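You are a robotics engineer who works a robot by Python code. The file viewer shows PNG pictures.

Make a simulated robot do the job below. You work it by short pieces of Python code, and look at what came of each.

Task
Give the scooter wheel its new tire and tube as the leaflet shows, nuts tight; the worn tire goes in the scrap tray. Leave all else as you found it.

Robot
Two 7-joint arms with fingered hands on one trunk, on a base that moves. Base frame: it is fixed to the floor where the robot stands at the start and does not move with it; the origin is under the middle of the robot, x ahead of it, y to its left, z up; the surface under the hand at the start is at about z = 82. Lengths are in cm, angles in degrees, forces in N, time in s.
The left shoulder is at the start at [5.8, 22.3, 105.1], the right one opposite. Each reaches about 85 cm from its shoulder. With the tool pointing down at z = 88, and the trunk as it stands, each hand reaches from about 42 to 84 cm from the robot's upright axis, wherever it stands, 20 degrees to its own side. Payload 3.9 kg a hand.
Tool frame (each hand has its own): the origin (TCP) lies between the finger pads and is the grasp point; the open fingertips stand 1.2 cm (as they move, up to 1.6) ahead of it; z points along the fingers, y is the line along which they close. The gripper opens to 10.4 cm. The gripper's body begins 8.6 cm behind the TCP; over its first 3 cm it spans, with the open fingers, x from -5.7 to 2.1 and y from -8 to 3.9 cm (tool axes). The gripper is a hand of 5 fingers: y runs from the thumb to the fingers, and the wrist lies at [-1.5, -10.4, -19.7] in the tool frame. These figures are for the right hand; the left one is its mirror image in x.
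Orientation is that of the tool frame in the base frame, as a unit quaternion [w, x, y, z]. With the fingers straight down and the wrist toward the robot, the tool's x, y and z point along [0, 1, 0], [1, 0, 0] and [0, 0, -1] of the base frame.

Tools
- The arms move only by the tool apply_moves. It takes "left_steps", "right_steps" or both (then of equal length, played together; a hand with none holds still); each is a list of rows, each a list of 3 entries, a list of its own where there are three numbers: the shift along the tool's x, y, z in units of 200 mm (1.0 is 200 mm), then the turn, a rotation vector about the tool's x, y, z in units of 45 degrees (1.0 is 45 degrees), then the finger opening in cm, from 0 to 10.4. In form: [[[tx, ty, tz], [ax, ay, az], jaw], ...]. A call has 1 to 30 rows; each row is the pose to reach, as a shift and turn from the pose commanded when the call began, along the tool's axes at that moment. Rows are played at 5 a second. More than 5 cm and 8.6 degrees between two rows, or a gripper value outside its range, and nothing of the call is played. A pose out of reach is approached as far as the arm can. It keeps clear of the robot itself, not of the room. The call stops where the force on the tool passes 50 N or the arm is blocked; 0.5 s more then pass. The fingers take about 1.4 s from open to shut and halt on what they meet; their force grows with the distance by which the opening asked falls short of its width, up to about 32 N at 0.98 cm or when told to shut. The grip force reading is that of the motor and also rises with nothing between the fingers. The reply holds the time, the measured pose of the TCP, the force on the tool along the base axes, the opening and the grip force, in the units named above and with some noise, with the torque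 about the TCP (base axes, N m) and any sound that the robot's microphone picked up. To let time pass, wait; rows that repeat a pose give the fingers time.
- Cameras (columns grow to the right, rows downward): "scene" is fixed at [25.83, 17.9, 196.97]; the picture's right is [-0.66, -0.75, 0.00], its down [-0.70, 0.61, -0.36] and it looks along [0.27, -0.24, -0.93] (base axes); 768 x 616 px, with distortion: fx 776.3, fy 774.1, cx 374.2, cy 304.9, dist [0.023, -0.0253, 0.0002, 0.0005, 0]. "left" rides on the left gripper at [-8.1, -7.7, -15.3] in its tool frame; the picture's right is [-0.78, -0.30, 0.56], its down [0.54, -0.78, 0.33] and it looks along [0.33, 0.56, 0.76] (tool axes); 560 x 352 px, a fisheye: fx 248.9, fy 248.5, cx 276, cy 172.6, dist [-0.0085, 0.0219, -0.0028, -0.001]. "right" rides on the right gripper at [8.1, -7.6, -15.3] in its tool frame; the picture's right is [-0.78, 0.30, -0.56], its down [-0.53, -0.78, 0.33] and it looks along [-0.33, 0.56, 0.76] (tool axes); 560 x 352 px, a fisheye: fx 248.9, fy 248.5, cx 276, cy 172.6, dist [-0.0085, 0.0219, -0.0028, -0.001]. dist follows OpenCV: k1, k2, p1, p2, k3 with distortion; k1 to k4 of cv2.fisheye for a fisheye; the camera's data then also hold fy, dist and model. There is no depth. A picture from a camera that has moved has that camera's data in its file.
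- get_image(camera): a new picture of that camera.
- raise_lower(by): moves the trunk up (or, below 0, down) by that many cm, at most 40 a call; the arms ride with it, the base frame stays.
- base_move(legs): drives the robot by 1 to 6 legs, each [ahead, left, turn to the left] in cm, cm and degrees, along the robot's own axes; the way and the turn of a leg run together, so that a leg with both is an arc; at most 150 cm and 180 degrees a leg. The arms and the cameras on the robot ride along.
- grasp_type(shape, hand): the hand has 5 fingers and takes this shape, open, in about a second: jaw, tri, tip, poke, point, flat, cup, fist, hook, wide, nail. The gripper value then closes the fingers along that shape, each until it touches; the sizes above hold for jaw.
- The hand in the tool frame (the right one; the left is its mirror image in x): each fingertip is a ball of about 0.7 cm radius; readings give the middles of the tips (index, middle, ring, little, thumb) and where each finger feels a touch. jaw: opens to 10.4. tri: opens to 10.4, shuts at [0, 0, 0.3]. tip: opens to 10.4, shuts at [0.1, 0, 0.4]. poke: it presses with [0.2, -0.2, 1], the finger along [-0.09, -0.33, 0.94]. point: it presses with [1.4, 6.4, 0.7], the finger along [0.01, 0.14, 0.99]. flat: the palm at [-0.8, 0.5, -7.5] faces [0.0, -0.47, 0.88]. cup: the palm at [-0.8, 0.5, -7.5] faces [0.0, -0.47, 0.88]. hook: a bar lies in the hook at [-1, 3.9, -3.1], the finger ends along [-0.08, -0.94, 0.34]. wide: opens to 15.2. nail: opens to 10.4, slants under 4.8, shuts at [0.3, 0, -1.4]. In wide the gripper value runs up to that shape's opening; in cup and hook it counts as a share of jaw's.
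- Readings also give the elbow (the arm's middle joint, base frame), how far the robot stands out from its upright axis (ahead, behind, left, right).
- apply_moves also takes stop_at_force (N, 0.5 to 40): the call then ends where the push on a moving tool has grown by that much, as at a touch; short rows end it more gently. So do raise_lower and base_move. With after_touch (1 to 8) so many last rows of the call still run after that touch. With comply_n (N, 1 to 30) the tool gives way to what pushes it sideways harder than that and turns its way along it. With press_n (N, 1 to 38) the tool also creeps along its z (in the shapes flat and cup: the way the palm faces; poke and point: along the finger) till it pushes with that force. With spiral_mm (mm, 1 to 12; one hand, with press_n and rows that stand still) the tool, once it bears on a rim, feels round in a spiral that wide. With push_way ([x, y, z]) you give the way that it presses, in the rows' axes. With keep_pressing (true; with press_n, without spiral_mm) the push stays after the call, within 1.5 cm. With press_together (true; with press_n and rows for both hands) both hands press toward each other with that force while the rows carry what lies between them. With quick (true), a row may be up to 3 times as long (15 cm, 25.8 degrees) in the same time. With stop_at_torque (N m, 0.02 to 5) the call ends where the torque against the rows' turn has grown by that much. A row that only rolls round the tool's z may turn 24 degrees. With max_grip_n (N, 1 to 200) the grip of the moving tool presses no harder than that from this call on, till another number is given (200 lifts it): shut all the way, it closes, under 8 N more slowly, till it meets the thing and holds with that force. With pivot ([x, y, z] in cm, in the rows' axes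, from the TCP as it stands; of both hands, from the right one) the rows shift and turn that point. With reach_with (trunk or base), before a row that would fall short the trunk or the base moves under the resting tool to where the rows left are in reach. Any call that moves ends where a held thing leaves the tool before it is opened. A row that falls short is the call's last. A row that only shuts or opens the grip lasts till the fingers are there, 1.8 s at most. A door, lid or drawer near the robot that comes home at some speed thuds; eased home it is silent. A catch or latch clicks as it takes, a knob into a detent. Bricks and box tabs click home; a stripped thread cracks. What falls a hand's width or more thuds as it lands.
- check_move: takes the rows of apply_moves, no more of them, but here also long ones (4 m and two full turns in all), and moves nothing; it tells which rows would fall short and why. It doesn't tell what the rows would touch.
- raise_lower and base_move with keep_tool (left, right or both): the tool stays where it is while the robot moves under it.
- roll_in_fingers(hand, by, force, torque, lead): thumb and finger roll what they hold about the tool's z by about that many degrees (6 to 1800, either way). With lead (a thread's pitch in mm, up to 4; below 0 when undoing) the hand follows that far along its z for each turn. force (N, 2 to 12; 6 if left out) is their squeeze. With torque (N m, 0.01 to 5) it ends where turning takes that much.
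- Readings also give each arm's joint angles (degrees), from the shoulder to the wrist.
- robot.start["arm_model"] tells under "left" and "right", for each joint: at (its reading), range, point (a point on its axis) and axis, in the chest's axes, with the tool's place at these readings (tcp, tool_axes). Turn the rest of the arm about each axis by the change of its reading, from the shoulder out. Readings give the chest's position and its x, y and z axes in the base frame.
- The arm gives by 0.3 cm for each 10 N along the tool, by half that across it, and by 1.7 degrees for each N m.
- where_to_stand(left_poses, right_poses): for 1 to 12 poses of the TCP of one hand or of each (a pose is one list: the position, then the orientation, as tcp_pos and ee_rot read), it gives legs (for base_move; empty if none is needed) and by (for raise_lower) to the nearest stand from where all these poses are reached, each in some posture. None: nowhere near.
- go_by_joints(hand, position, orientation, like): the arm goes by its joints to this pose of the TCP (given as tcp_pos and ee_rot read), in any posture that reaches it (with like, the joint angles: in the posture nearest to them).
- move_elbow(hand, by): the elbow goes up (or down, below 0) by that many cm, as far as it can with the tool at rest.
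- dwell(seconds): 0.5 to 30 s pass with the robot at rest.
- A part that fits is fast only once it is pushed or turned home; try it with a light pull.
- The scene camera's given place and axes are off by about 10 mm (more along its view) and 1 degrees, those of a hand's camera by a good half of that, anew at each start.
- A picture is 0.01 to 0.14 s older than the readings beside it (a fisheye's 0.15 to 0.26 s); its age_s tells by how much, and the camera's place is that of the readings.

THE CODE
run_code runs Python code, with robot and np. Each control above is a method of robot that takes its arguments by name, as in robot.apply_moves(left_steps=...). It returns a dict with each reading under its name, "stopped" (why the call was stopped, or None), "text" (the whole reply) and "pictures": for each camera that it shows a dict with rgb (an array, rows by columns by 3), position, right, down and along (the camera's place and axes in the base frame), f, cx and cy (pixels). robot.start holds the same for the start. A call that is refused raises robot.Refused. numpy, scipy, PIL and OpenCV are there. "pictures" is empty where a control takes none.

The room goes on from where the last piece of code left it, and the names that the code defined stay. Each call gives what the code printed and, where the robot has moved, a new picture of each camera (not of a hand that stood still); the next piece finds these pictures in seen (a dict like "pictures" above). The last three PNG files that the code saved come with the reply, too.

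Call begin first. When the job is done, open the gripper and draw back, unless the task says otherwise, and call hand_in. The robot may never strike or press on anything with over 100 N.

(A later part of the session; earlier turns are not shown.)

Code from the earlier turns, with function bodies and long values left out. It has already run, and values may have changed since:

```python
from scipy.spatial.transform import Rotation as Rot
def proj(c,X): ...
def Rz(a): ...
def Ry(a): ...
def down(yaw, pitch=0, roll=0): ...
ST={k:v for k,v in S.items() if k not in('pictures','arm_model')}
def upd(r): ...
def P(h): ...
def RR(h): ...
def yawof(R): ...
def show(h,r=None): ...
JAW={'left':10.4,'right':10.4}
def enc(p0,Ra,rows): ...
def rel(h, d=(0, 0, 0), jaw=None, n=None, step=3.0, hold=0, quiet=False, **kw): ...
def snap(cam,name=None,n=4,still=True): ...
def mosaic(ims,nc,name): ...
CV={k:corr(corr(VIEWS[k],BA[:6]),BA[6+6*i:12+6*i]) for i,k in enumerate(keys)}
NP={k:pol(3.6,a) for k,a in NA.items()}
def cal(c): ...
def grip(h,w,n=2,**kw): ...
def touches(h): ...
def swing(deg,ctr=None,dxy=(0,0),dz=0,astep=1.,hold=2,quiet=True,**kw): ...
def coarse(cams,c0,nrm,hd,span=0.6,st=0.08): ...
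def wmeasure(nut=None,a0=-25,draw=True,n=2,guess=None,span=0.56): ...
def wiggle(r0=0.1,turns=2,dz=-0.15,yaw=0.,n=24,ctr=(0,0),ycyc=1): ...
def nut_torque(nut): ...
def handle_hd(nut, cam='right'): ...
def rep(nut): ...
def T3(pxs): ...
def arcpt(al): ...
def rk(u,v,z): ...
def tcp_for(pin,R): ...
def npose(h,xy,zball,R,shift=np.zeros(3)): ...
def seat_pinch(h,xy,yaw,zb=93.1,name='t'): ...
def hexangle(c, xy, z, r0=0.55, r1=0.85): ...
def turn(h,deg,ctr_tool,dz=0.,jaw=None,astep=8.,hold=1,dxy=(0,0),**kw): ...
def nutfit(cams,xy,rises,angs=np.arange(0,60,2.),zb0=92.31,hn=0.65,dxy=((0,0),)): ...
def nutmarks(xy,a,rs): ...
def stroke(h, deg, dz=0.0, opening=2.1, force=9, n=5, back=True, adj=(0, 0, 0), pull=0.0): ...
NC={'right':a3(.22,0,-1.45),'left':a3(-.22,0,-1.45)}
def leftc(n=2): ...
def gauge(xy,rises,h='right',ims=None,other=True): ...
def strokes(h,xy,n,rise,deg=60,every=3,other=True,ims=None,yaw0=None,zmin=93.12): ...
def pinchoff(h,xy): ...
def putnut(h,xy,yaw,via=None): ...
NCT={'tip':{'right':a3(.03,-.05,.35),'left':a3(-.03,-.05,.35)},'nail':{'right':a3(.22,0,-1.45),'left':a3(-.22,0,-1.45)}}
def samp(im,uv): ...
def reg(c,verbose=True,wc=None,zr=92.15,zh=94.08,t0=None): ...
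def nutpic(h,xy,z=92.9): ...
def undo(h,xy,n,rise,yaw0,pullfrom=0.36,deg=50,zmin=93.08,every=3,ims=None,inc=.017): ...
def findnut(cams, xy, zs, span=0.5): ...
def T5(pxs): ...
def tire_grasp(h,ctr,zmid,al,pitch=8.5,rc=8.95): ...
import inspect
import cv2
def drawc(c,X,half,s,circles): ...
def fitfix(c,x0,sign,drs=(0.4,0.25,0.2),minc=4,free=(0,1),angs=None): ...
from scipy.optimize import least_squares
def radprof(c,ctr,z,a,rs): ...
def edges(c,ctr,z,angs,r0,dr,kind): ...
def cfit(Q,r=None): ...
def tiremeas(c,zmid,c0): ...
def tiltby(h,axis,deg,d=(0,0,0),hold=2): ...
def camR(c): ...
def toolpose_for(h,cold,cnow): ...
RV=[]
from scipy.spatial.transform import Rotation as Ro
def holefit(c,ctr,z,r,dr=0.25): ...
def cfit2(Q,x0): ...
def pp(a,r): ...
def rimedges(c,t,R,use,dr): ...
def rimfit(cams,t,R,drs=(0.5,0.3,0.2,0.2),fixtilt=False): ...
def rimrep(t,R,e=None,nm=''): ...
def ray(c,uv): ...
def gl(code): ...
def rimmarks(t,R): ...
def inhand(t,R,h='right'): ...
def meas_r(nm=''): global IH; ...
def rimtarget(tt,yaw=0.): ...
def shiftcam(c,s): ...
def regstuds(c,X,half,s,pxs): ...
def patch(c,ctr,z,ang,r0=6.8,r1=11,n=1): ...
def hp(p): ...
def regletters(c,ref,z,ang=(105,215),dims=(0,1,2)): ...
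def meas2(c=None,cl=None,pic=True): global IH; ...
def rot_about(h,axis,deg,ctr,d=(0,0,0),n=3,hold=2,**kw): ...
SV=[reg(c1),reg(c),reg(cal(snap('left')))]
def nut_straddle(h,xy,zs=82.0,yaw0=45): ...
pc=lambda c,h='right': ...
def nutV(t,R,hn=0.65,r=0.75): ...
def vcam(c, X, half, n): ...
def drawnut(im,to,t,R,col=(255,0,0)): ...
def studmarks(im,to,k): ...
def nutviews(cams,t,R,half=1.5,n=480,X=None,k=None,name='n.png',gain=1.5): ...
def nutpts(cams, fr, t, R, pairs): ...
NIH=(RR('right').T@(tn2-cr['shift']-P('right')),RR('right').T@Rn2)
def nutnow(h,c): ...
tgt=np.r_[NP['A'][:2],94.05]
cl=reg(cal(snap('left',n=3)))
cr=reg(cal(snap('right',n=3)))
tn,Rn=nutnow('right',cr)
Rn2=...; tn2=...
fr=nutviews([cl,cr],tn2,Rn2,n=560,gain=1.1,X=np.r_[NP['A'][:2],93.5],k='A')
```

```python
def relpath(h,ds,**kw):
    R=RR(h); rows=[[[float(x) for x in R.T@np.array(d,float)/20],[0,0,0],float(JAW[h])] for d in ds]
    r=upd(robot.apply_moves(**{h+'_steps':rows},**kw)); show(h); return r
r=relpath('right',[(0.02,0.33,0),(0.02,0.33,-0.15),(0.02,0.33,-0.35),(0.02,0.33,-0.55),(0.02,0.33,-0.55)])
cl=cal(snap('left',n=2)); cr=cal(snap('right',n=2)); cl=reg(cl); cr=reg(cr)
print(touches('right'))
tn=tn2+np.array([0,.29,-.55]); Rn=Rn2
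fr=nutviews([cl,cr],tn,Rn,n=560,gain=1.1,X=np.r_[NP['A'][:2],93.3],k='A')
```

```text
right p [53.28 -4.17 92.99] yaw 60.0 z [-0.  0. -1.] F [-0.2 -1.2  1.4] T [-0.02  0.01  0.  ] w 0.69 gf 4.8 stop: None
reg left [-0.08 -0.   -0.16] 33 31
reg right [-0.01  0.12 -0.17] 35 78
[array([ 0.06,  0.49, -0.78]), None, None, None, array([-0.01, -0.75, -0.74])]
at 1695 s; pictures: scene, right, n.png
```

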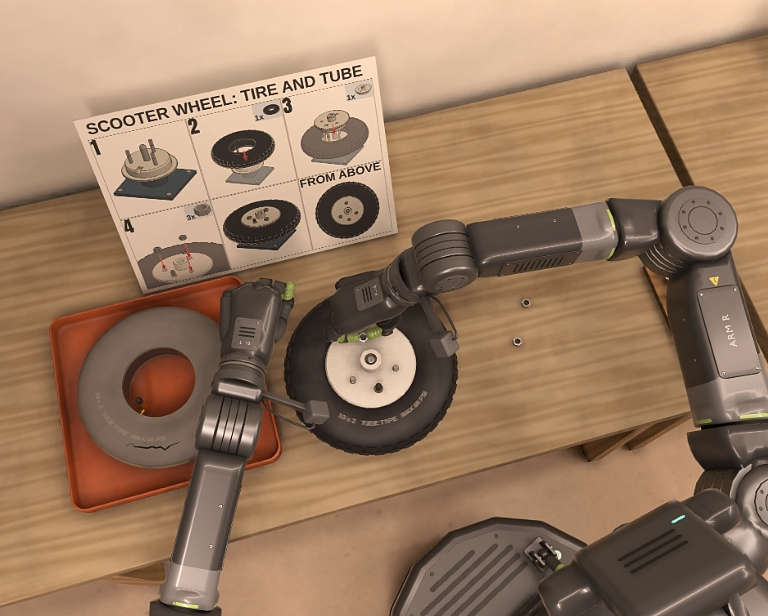

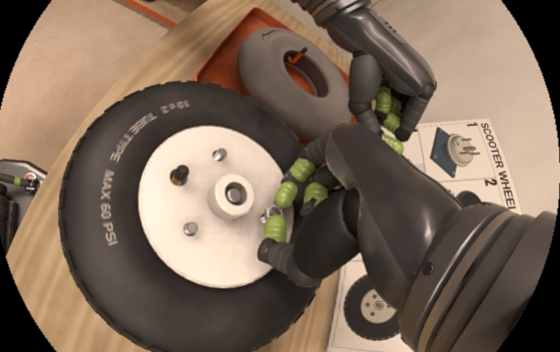

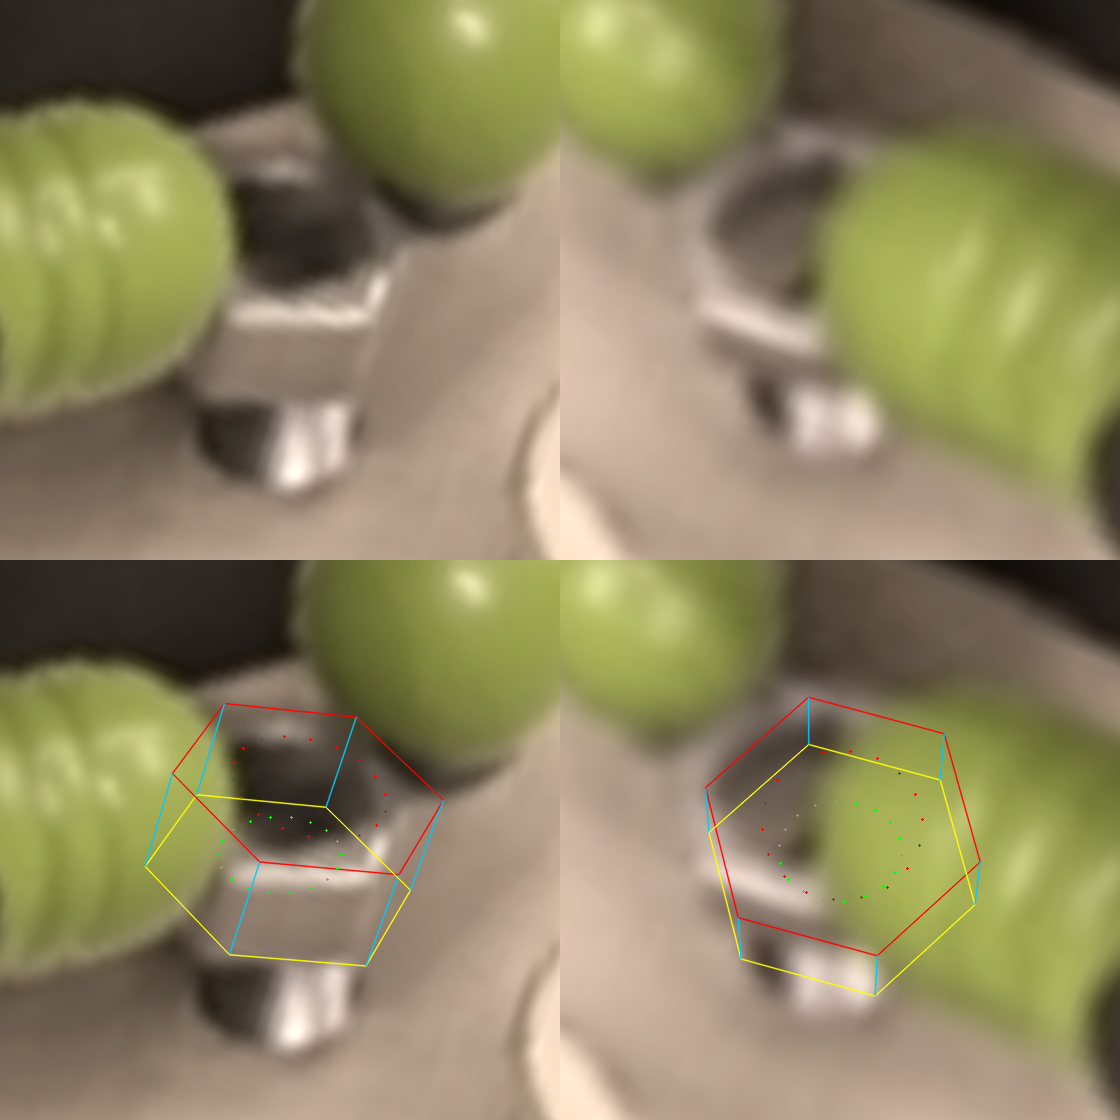

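```python
tn2,Rn2=nutpts([cl,cr],fr,tn,Rn,[(0,(260,302),(224,310)),(0,(398,315),(375,318)),(0,(230,394),(192,400)),(0,(366,405),(348,405)),(0,(443,240),(410,240)),(1,(146,227),(128,195)),(1,(178,358),(135,312)),(1,(317,395),(275,360)),(1,(249,137),(240,118))])
fr=nutviews([cl,cr],tn2,Rn2,n=560,gain=1.3,X=np.r_[NP['A'][:2],93.3],k='A')
print(RR('right').T@(tn2-cr['shift']-P('right')),RR('right').T@Rn2[:,2])
print('bottom centre',tn2-Rn2[:,2]*.325,NP['A'])
```

```text
t [52.92 -4.18 93.41] tilt [-8.36 -1.4 ] corner 25.172739015801852 res [-0.5 -0.1 -0.9  0.2  0.8 -0.2 -0.2  0.5  0.9 -0.4  0.1 -0.4 -0.1  0.7 -0.1  0.3  0.1 -0.6]
[ 0.24 -0.29 -0.59] [ 0.12 -0.09 -0.99]
bottom centre [52.97 -4.17 93.09] [52.93 -4.31]
at 1695 s; pictures: n.png
```

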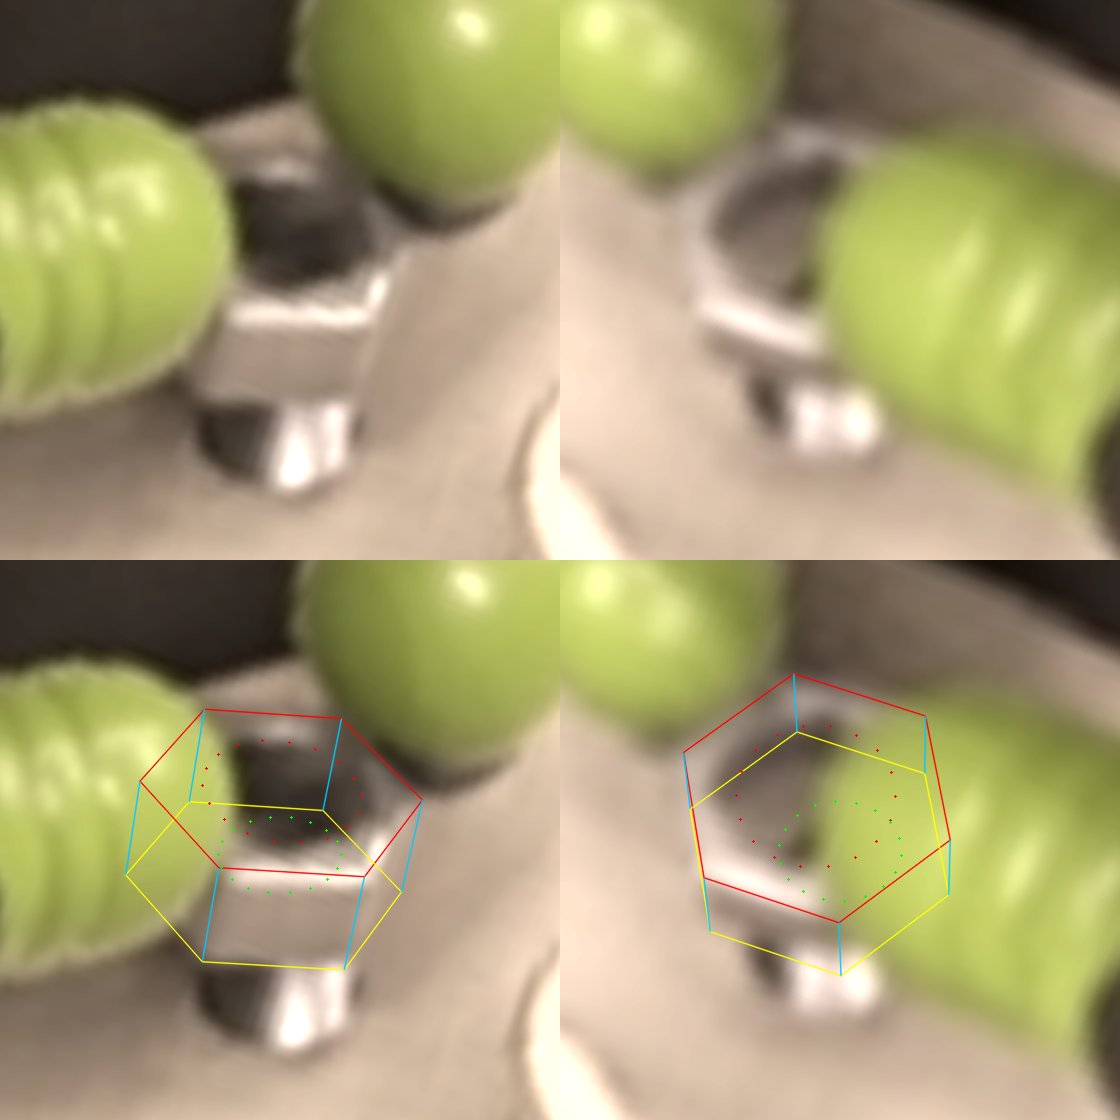

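```python
r=relpath('right',[(0,-0.08,-0.08),(0,-0.14,-0.16),(0,-0.14,-0.25),(0,-0.14,-0.25),(0,-0.14,-0.25)])
print(ST['right_mean force'])
cl=cal(snap('left',n=2)); cr=cal(snap('right',n=2)); cl=reg(cl); cr=reg(cr)
print(touches('right'))
tn=np.r_[NP['A'][:2],93.2]; Rn=Rz(85)
fr=nutviews([cl,cr],tn,Rn,n=560,gain=1.3,X=np.r_[NP['A'][:2],93.3],k='A')
```

```text
right p [53.28 -4.36 92.69] yaw 60.0 z [-0.  0. -1.] F [-0.7 -1.6 -0.8] T [-0.04  0.01  0.  ] w 0.68 gf 4.4 stop: None
[-0.25, -1.23, -0.13]
reg left [-0.16  0.09 -0.28] 33 30
reg right [ 0.02  0.04 -0.08] 36 78
[array([-0.13,  0.52, -0.72]), None, None, None, array([-0.12, -0.84, -0.69])]
at 1696 s; pictures: scene, n.png
```

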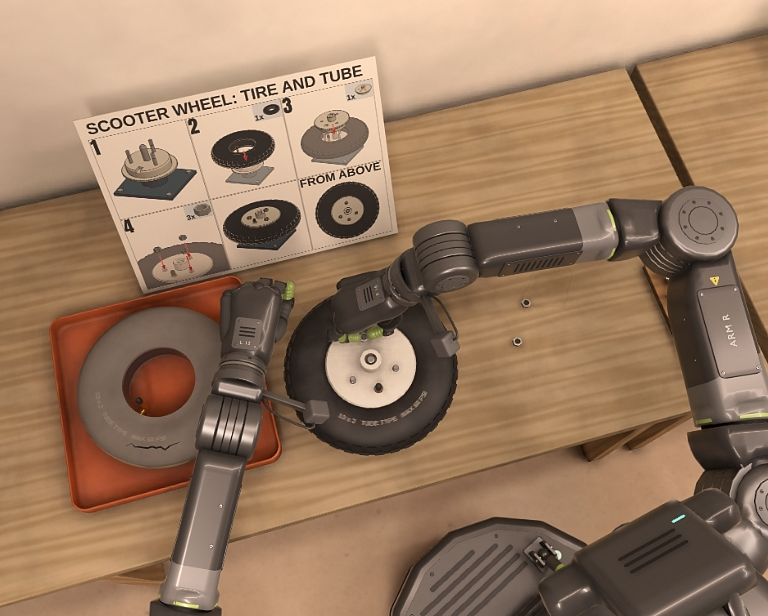

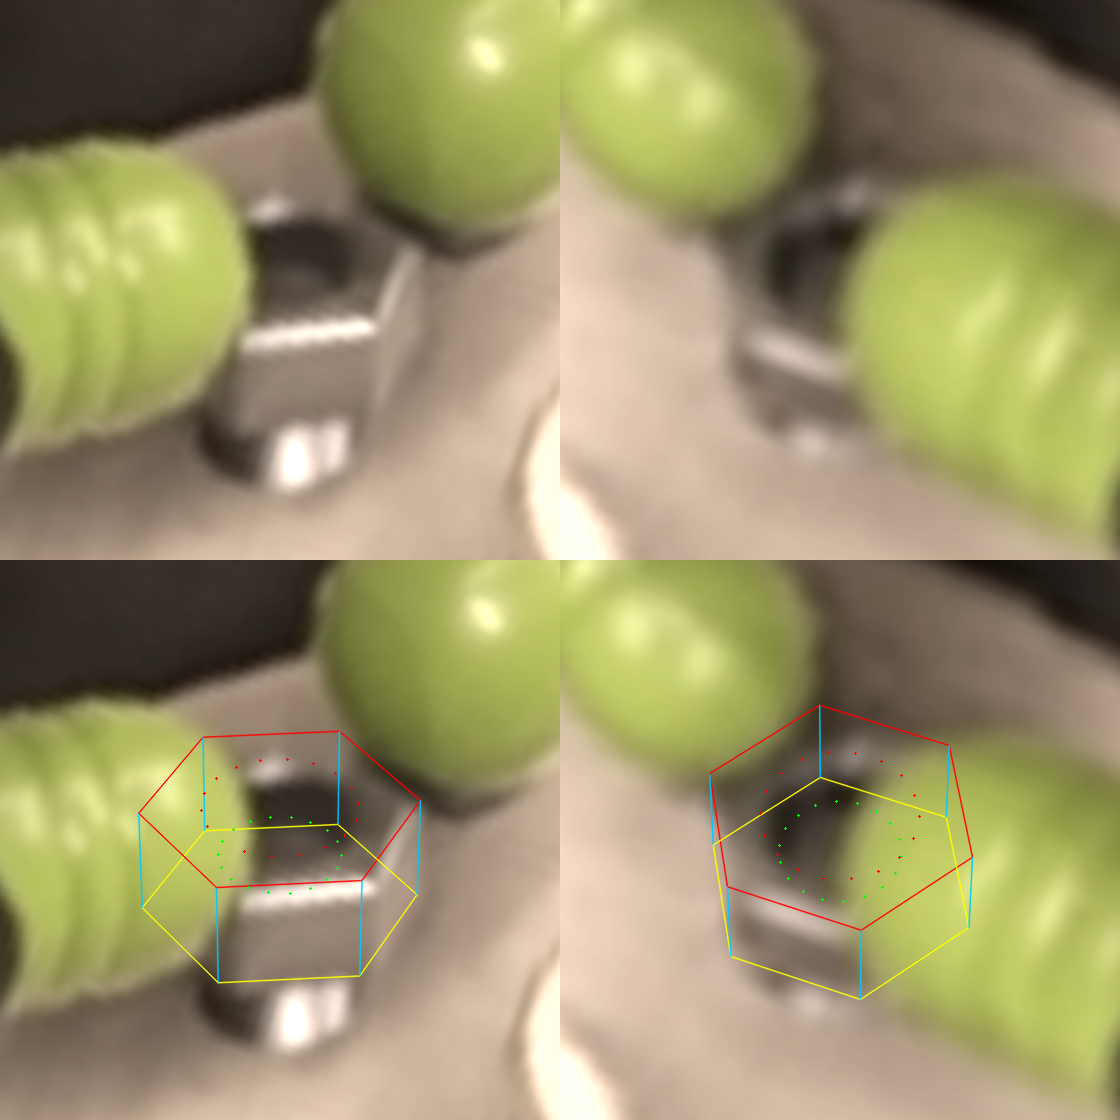

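```python
grip('right',2.2,4); print(touches('right'))
cl=reg(cal(snap('left',n=3))); cr=reg(cal(snap('right',n=3)))
b=nutfit([cl,cr],NP['A'][:2],np.arange(0.3,0.75,0.025)); print(b)
tn=np.r_[NP['A'][:2],92.31+.325+b[2]]; Rn=Rz(b[1])
fr=nutviews([cl,cr],tn,Rn,n=560,gain=1.3,X=np.r_[NP['A'][:2],93.0],k='A')
NC['right']=NCT['nail']['right'].copy()
print(pinchoff('right',NP['A'][:2]))
```

```text
[None, None, None, None, None]
reg left [-0.17  0.08 -0.27] 33 31
reg right [-0.05  0.16 -0.16] 36 79
(np.float64(15.538832607134985), np.float64(28.0), np.float64(0.3), (0, 0))
[ 0.26  0.34 94.14]
at 1698 s; pictures: scene, right, n.png
```

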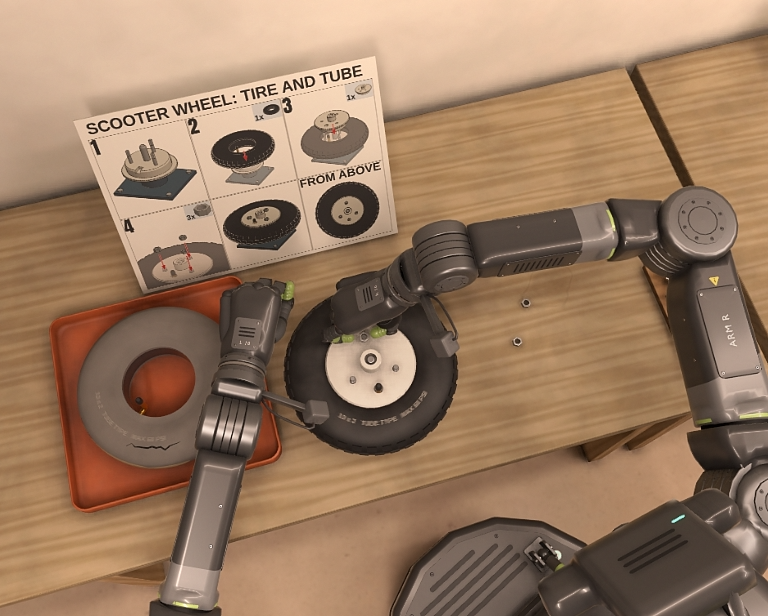

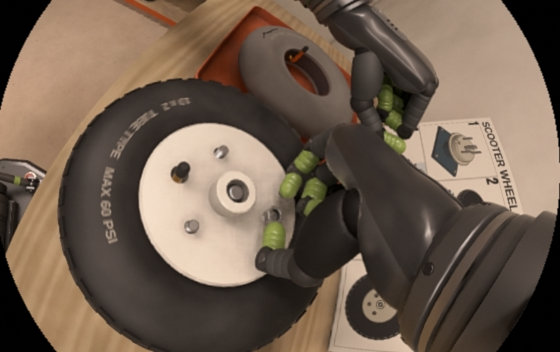

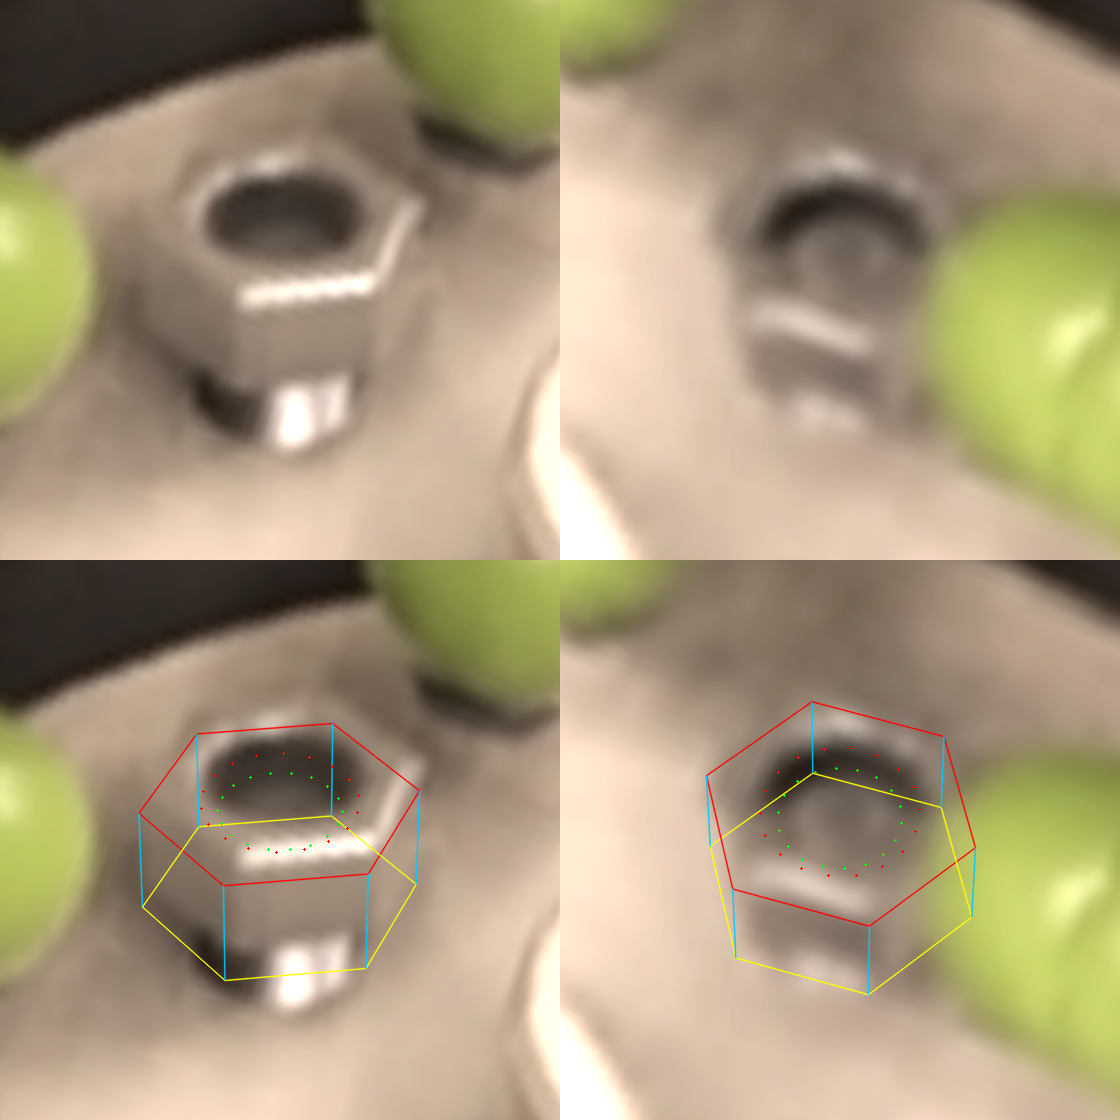

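```python
def centre(h,k,zb,yaw=None,tol=0.05,it=3,gain=0.7):
    xy=NP[k][:2]
    for i in range(it):
        off=pinchoff(h,xy); d=np.r_[-off[:2],zb-off[2]]
        if np.linalg.norm(d)<tol: break
        rel(h,d*(gain if np.linalg.norm(d)<.3 else .85),step=.25,hold=1,quiet=True)
    return off
def sidepic(k,other,half=1.3,n=200,gain=1.2,z=92.85,txt=None):
    c=reg(cal(snap(other,n=2)),False); im,to,frm=vcam(c,np.r_[NP[k][:2],z],half,n); im=np.clip(im*gain,0,255).astype(np.uint8)
    if txt is not None: cv2.putText(im,str(txt),(3,14),cv2.FONT_HERSHEY_SIMPLEX,0.45,(0,0,255),1)
    return im
def relevel(h,yaw,d=(0,0,0)):
    R=down(yaw); C=P(h)+RR(h)@NC[h]+np.array(d)
    n=max(1,int(np.ceil(np.degrees(Rot.from_matrix(RR(h).T@R).magnitude())/12)))
    p0,Ra=P(h),RR(h); C0=p0+Ra@NC[h]; rv=Rot.from_matrix(R@Ra.T).as_rotvec(); rows=[]
    for i in range(1,n+1):
        Ri=Rot.from_rotvec(rv*i/n).as_matrix()@Ra; rows.append((C0+(C-C0)*i/n-Ri@NC[h],Ri,JAW[h]))
    rows+=[rows[-1]]
    return upd(robot.apply_moves(**{h+'_steps':enc(p0,Ra,rows)},quick=True))
LOG={}
def runon(h,k,n,rise,yaw0,deg=50,force=6,ims=None,dz=-0.03,zmin=93.08,every=1):
    other='left' if h=='right' else 'right'; xy=NP[k][:2]
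    for j in range(n):
        zb=max(zmin,92.74+rise)
        off=pinchoff(h,xy); d=np.r_[-off[:2],zb-off[2]]
        if np.linalg.norm(d)>.07: rel(h,np.clip(d*.6,-.2,.2),hold=1,quiet=True)
        i=stroke(h,-deg,dz=dz,force=force,back=False); Tq=ST[h+'_wrist_torque']
        if i['stop']: print('STOP',i); return rise
        grip(h,2.1,2); rise-=0.125*deg/360; LOG[k]=LOG.get(k,0)+1
        if ims is not None and LOG[k]%every==0: ims.append(sidepic(k,other,txt=LOG[k]))
        print(LOG[k],'rise~%.2f'%rise,'off',off,'F',i['F'],'w',i['w'],'touch',[None if t is None else t.tolist() for t in (i['t'][0],i['t'][4])])
        R_=RR(h); tilt=np.degrees(np.arccos(-R_[2,2]))
        if tilt>1.0 or abs(yawof(R_)+deg-yaw0)>2: r=relevel(h,yaw0,(0,0,-dz*.5))
        else: r=turn(h,deg,NC[h],dz=-dz*.5,astep=12,quick=True)
        if r['stopped']: print(r['stopped']); return rise
    return rise
grip('right',2.1,2)
print(centre('right','A',93.7)); relevel('right',88); print(centre('right','A',93.25),yawof(RR('right')))
ims=[]; riseA=runon('right','A',3,0.5,88,force=5,ims=ims)
mosaic(ims,6,'n.png')
```

```text
[-0.   -0.19 93.71]
[-0.1  -0.1  93.06] 88.16645698179626
1 rise~0.48 off [-0.1  -0.2  93.21] F [1.54 0.71 0.33] w 0.88 touch [[0.48, 0.6, -1.42], [0.33, -0.6, -1.64]]
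2 rise~0.47 off [-0.25  0.04 93.48] F [-0.22 -0.61  0.83] w 0.87 touch [[0.29, 0.61, -1.28], [0.38, -0.7, -1.54]]
3 rise~0.45 off [ 0.31  0.19 93.2 ] F [0.53 2.1  0.19] w 1.02 touch [[0.26, 0.81, -1.33], [0.42, -0.73, -1.6]]
at 1723 s; pictures: scene, right, n.png
```

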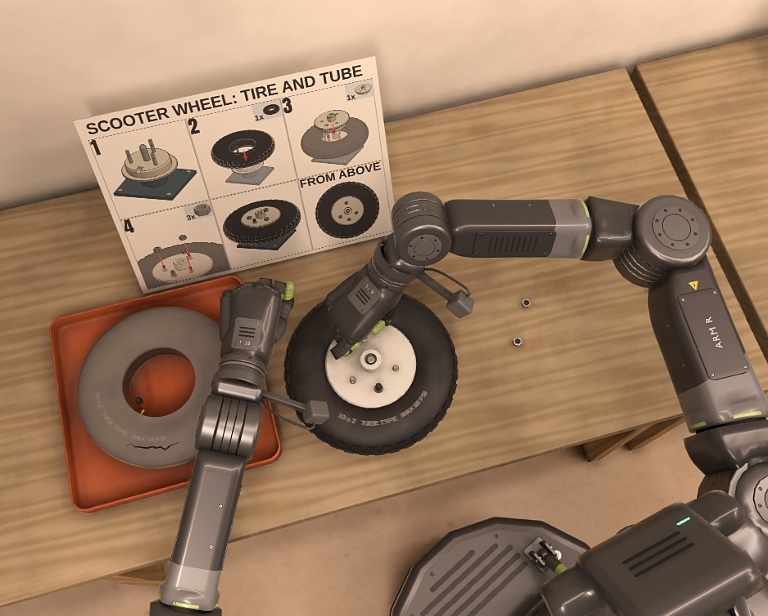

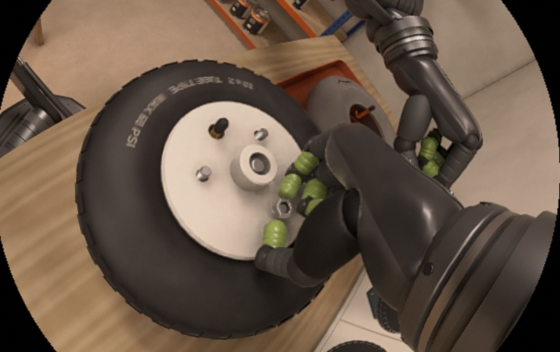

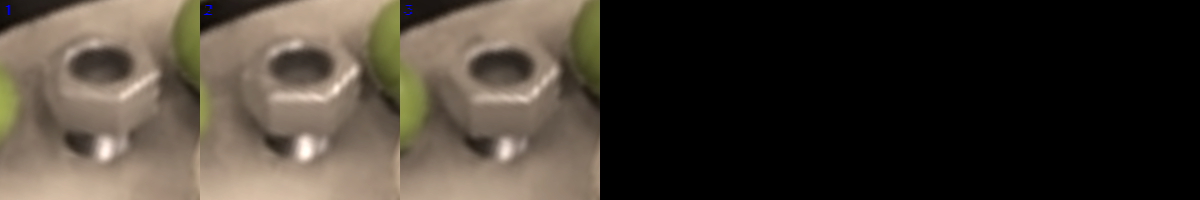

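```python
CT2={}
for h in ('right','left'):
    ps_=[];Rs_=[]
    for c_ in list(CV.values())+SV+RV:
        if isinstance(c_,dict) and c_.get('cam')==h and 'tcp' in c_:
            pos=np.array(c_['position'])-c_.get('shift',0)
            ps_.append(camR(c_).T@(c_['tcp']-pos)); Rs_.append(camR(c_).T@c_['R'])
    ps_=np.array(ps_); CT2[h]=(np.median(ps_,0),Rot.from_matrix(np.array(Rs_)).mean().as_matrix()); print(h,len(ps_),np.median(ps_,0),ps_.std(0),np.median(np.abs(ps_-np.median(ps_,0)),0))
def toolfrom(c):
    h=c['cam']; return np.array(c['position'])+camR(c)@CT2[h][0], camR(c)@CT2[h][1]
def pinchoff(h,xy):
    c=reg(cal(snap(h,n=2)),False); p,R=toolfrom(c); return p+R@NC[h]-np.r_[xy,0]
for i in range(5):
    upd(robot.dwell(seconds=0.5)); print(pinchoff('right',NP['A'][:2]),P('right'))
```

```text
right 65 [-0.14  3.22 19.21] [0.08 0.08 0.08] [0.06 0.06 0.06]
left 22 [ 0.37  3.58 18.32] [0.07 0.06 0.08] [0.03 0.04 0.05]
[ 0.02 -0.04 93.06] [53.22 -4.54 91.76]
[ 0.03 -0.05 93.07] [53.23 -4.56 91.79]
[ 0.02 -0.06 93.1 ] [53.22 -4.55 91.78]
[ 0.02 -0.05 93.09] [53.22 -4.55 91.78]
[ 0.02 -0.05 93.09] [53.22 -4.54 91.78]
at 1726 s; pictures: scene
```

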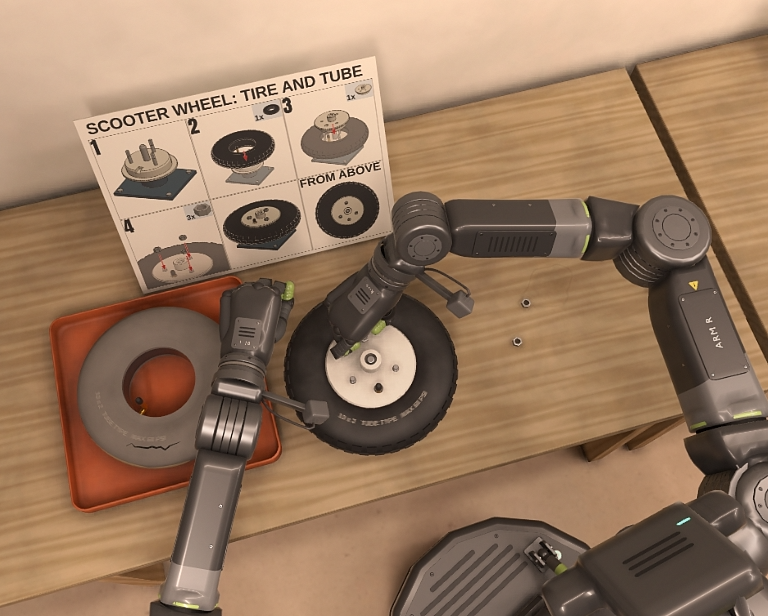

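```python
def pinchoff(h,xy):
    upd(robot.dwell(seconds=0.5))
    c=reg(cal(snap(h,n=2)),False); p,R=toolfrom(c); return p+R@NC[h]-np.r_[xy,0]
riseA=runon('right','A',9,riseA,88,force=6,ims=ims)
mosaic(ims,6,'n.png')
```

```text
4 rise~0.43 off [ 0.02 -0.05 93.09] F [1.59 2.35 0.05] w 0.99 touch [[0.19, 0.7, -1.43], [0.5, -0.78, -1.55]]
5 rise~0.41 off [ 0.06 -0.01 93.1 ] F [ 0.42  2.32 -0.31] w 1.02 touch [[0.23, 0.73, -1.33], [0.54, -0.69, -1.6]]
6 rise~0.40 off [ 0.12 -0.02 93.1 ] F [0.21 3.6  0.41] w 1.04 touch [[0.3, 0.64, -1.44], [0.39, -0.56, -1.49]]
7 rise~0.38 off [ 0.02 -0.09 93.15] F [-0.06  1.45  0.16] w 1.2 touch [[0.19, 0.79, -1.39], [0.4, -0.58, -1.55]]
STOP {'F': array([ 0.04, -0.28,  0.14]), 'w': 1.18, 't': [array([ 0.12,  0.76, -1.35]), None, None, None, array([ 0.19, -0.75, -1.54])], 'stop': 'stopped in row 2 (right hand): the held thing left the tool; the commanded pose is now the measured one'}
at 1756 s; pictures: scene, right, n.png
```

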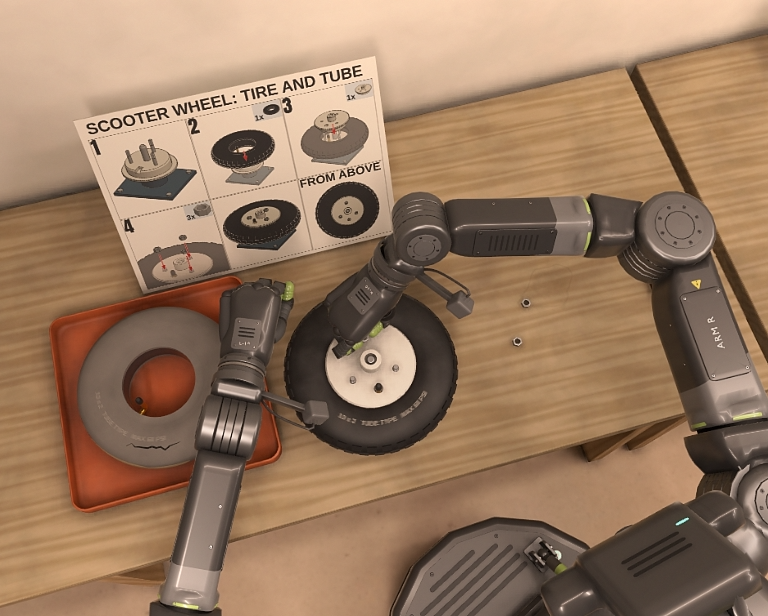

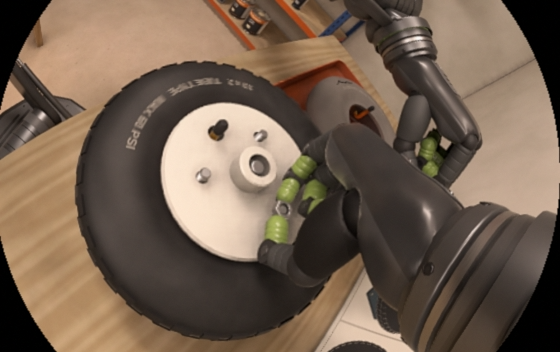

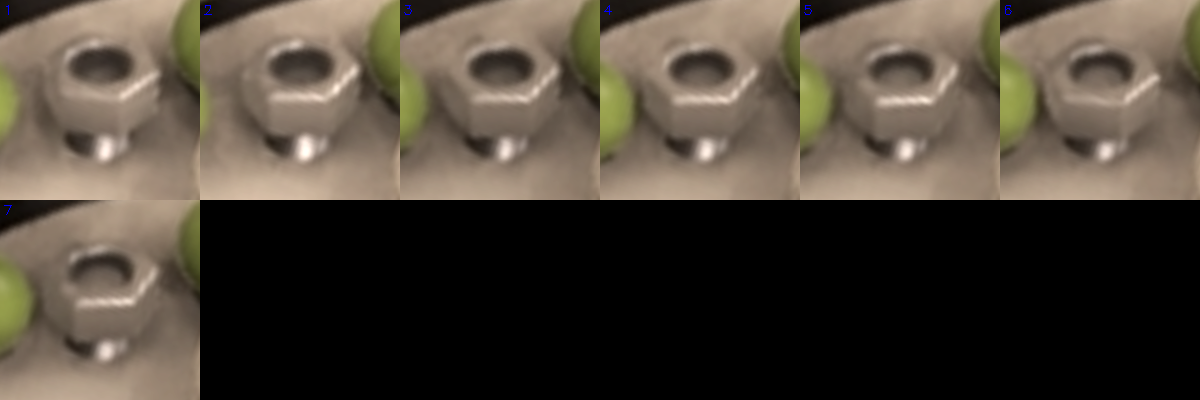

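```python
ADJ={'A':np.array([0.02,0.10,0]),'B':np.zeros(3),'C':np.zeros(3)}
def runon(h,k,n,rise,yaw0,deg=50,force=6,ims=None,dz=-0.03,zmin=93.1,every=1):
    other='left' if h=='right' else 'right'; xy=NP[k][:2]
    for j in range(n):
        zb=max(zmin,92.74+rise)
        off=pinchoff(h,xy); d=np.r_[-off[:2],zb-off[2]]
        if np.linalg.norm(d)>.07: rel(h,np.clip(d*.7,-.2,.2),hold=1,quiet=True)
        i=stroke(h,-deg,dz=dz,force=force,back=False,adj=ADJ[k])
        if i['stop']:
            print('STOP',i['stop'][:70],yawof(RR(h)))
            if 'held thing' not in i['stop']: return rise
            grip(h,2.1,2); relevel(h,yaw0); continue
        grip(h,2.1,2); rise-=0.125*deg/360; LOG[k]=LOG.get(k,0)+1
        if ims is not None and LOG[k]%every==0: ims.append(sidepic(k,other,txt=LOG[k]))
        print(LOG[k],'rise~%.2f'%rise,'off',off,'F',i['F'],'w',i['w'],'touch',[None if t is None else t.tolist() for t in (i['t'][0],i['t'][4])])
        R_=RR(h); tilt=np.degrees(np.arccos(-R_[2,2]))
        if tilt>1.0 or abs(yawof(R_)+deg-yaw0)>2: r=relevel(h,yaw0,np.array((0,0,-dz*.5))-ADJ[k])
        else: r=turn(h,deg,NC[h],dz=-dz*.5,dxy=-ADJ[k][:2],astep=12,quick=True)
        if r['stopped']: print(r['stopped']); return rise
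    return rise
grip('right',2.1,2)
riseA=runon('right','A',14,riseA,88,force=7,ims=ims)
mosaic(ims,7,'n.png')
```

```text
8 rise~0.36 off [-0.09  0.07 93.18] F [-1.73  2.67  0.34] w 0.87 touch [[0.11, 0.69, -1.35], [-0.05, -0.83, -1.63]]
9 rise~0.34 off [ 0.01 -0.01 93.09] F [0.94 1.59 0.63] w 0.94 touch [[0.36, 0.7, -1.28], [0.34, -0.71, -1.68]]
10 rise~0.33 off [-0.08 -0.04 93.14] F [0.96 1.48 0.17] w 0.85 touch [[0.29, 0.74, -1.29], [0.41, -0.8, -1.6]]
11 rise~0.31 off [-0.05  0.08 93.07] F [0.11 0.36 0.14] w 0.94 touch [[0.24, 0.62, -1.35], [0.47, -0.71, -1.54]]
12 rise~0.29 off [ 0.03 -0.07 93.1 ] F [0.67 0.9  0.75] w 0.92 touch [[0.35, 0.67, -1.32], [0.33, -0.68, -1.57]]
13 rise~0.27 off [ 0.03  0.1  93.05] F [-0.06  2.07  0.1 ] w 0.98 touch [[0.28, 0.63, -1.37], [0.38, -0.7, -1.63]]
14 rise~0.26 off [ 0.04 -0.03 93.12] F [-0.04  1.28  0.65] w 1.08 touch [[0.19, 0.73, -1.39], [0.43, -0.71, -1.56]]
15 rise~0.24 off [ 0.02 -0.08 93.08] F [-2.33  1.48  0.12] w 1.02 touch [[0.07, 0.68, -1.42], [0.32, -0.79, -1.54]]
16 rise~0.22 off [-0.04  0.06 93.12] F [0.69 0.45 2.33] w 0.83 touch [[0.45, 0.69, -1.28], [0.18, -0.61, -1.48]]
17 rise~0.20 off [ 0.04  0.01 93.07] F [ 0.67 -0.32  0.6 ] w 0.83 touch [[0.29, 0.57, -1.32], [0.4, -0.77, -1.54]]
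18 rise~0.19 off [ 0.01  0.   93.02] F [-0.27  1.16  0.25] w 0.99 touch [[0.25, 0.65, -1.4], [0.26, -0.72, -1.47]]
19 rise~0.17 off [ 0.04 -0.04 93.12] F [-0.66 -1.37  0.16] w 1.11 touch [[0.08, 0.64, -1.21], [0.41, -0.51, -1.45]]
20 rise~0.15 off [ 0.03 -0.02 93.04] F [-0.49 -1.33 -0.07] w 1.17 touch [[0.44, 0.65, -1.4], [0.19, -0.63, -1.54]]
21 rise~0.14 off [-0.02 -0.01 93.12] F [-1.09 -0.09  0.1 ] w 0.98 touch [[0.2, 0.72, -1.24], [0.27, -0.6, -1.52]]
at 1853 s; pictures: scene, right, n.png
```

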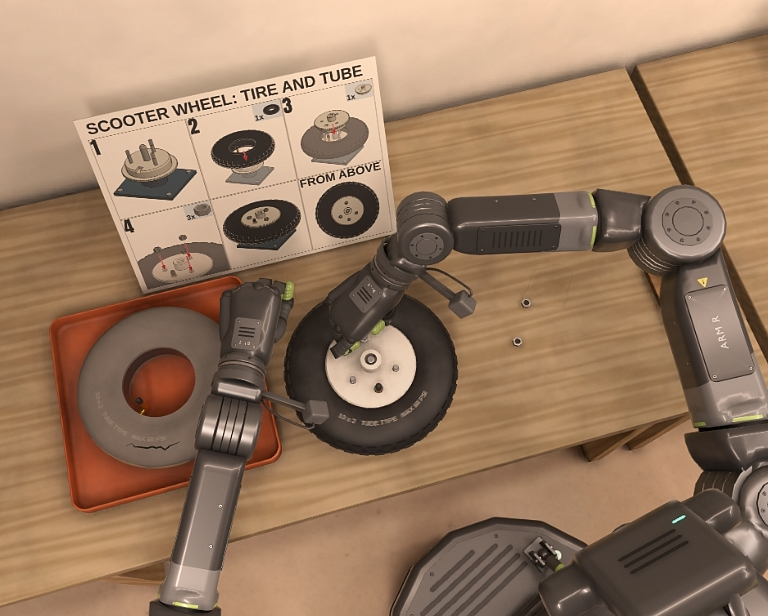

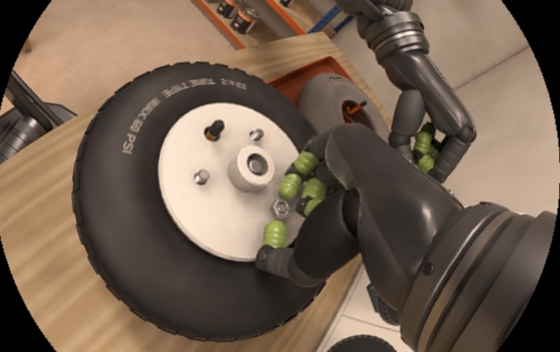

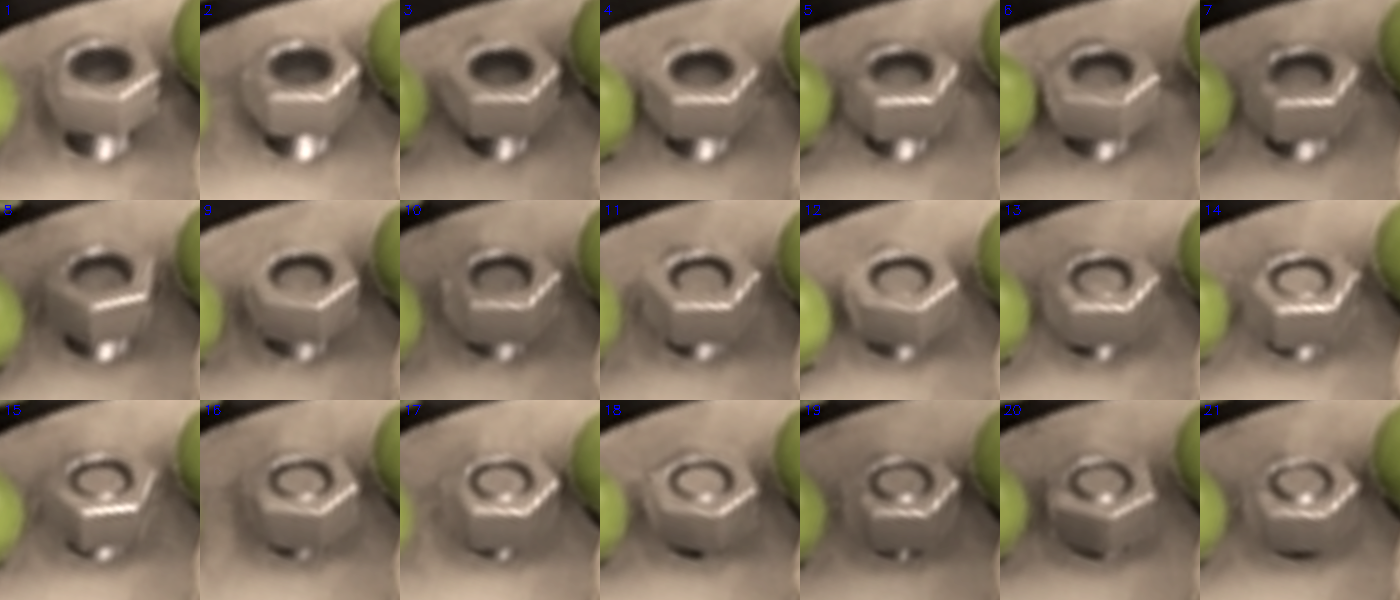

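```python
riseA=runon('right','A',12,riseA+0.04,88,force=8,ims=ims,dz=-0.015)
mosaic(ims[19:],7,'n.png')
```

```text
22 rise~0.16 off [-0.01 -0.07 93.14] F [-0.59 -1.08  0.81] w 0.9 touch [[0.12, 0.64, -1.32], [0.42, -0.8, -1.4]]
23 rise~0.14 off [ 0.03 -0.01 93.1 ] F [-0.09 -0.42 -0.05] w 0.97 touch [[0.18, 0.57, -1.26], [0.3, -0.69, -1.52]]
24 rise~0.12 off [ 0.05  0.03 93.05] F [0.69 0.42 0.5 ] w 0.87 touch [[0.27, 0.72, -1.09], [0.38, -0.69, -1.33]]
25 rise~0.11 off [-0.01  0.08 93.09] F [0.18 3.05 0.13] w 0.85 touch [[0.2, 0.7, -1.05], [0.32, -0.75, -1.32]]
26 rise~0.09 off [ 0.01 -0.01 93.07] F [1.23 3.29 0.59] w 0.89 touch [[0.1, 0.57, -0.97], [0.15, -0.74, -1.06]]
27 rise~0.07 off [-0.    0.01 93.04] F [1.83 1.06 1.16] w 0.99 touch [[0.32, 1.0, -0.91], [0.42, -0.67, -1.43]]
28 rise~0.05 off [ 0.03 -0.04 93.11] F [-2.56 -0.06  1.37] w 0.87 touch [[0.29, 0.88, -0.79], [0.24, -0.6, -0.94]]
stopped in row 3 (right hand): the held thing left the tool; the commanded pose is now the measured one
at 1900 s; pictures: scene, right, n.png
```

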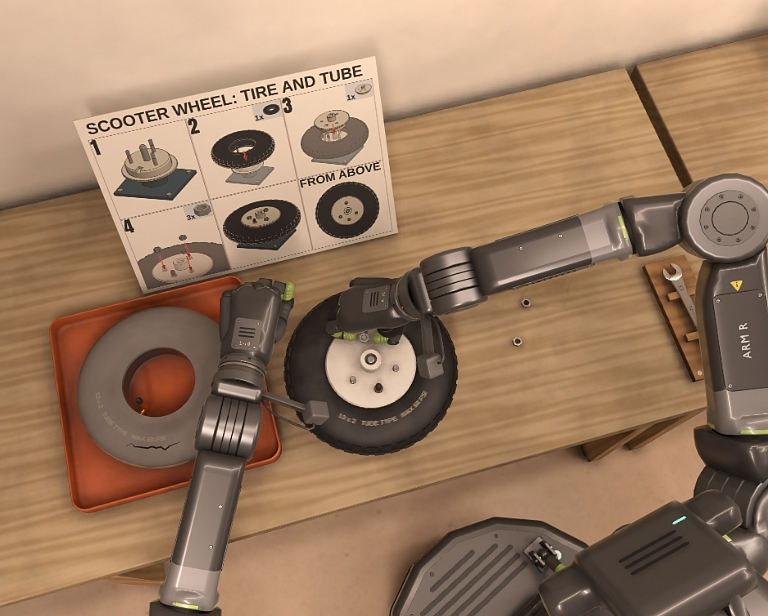

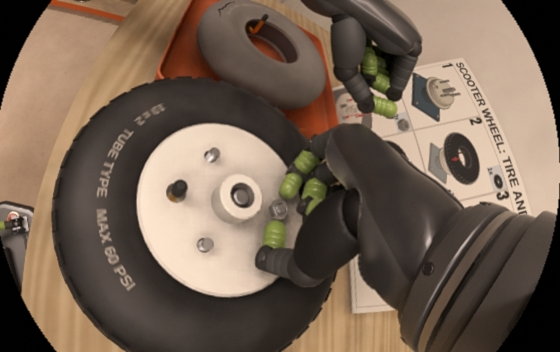

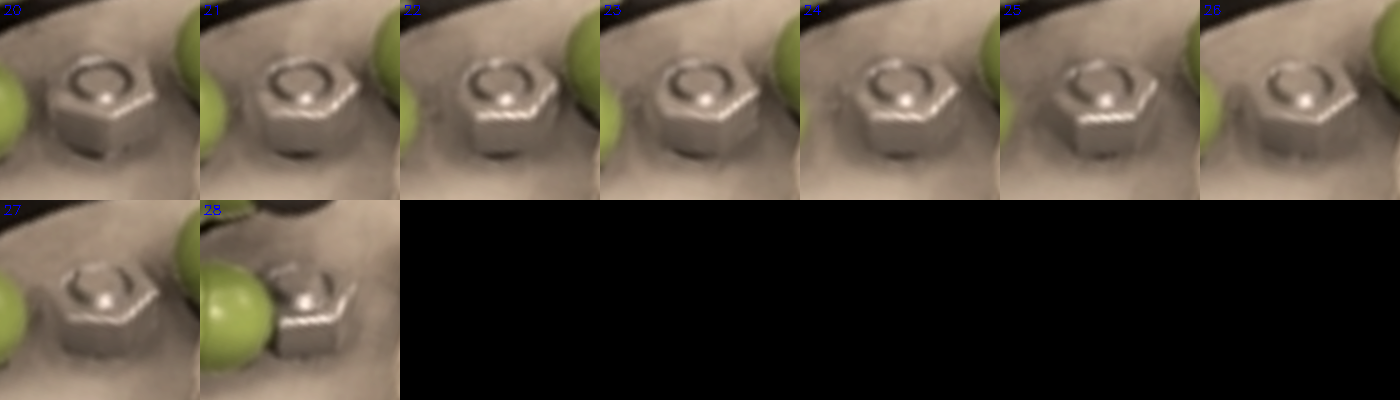

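```python
def openup(h,w=2.1):
    grip(h,w,2)
    for i in range(3):
        if ST[h+'_gripper_width']>w-0.2 and not any(t is not None and t[2]<-1.0 for t in touches(h)): break
        grip(h,w,3)
exec(inspect.getsource(runon).replace('grip(h,2.1,2)','openup(h)'))
openup('right'); relevel('right',88); print(ST['stopped'],yawof(RR('right')))
riseA=runon('right','A',5,0.06,88,force=7,ims=ims,dz=-0.015,zmin=93.04)
mosaic(ims[24:],7,'n.png')
```

```text
None 88.16680599082699
29 rise~0.04 off [-0.01  0.14 93.07] F [1.29 0.75 1.02] w 1.14 touch [[0.17, 0.7, -1.07], [0.28, -0.6, -1.32]]
30 rise~0.03 off [-0.   -0.02 93.02] F [0.34 2.08 2.76] w 0.97 touch [[0.28, 0.9, -0.89], [0.28, -0.69, -1.43]]
31 rise~0.01 off [ 0.03 -0.06 93.05] F [0.77 2.12 3.16] w 0.96 touch [[0.12, 0.74, -0.95], [0.25, -0.69, -1.26]]
32 rise~-0.01 off [-0.01  0.04 93.03] F [0.37 3.29 1.76] w 1.11 touch [[0.17, 0.95, -0.84], [0.17, -0.87, -1.12]]
33 rise~-0.03 off [ 0.01 -0.01 93.01] F [0.98 2.26 1.09] w 0.98 touch [[0.17, 0.76, -0.94], [-0.14, -0.66, -0.96]]
at 1934 s; pictures: scene, right, n.png
```

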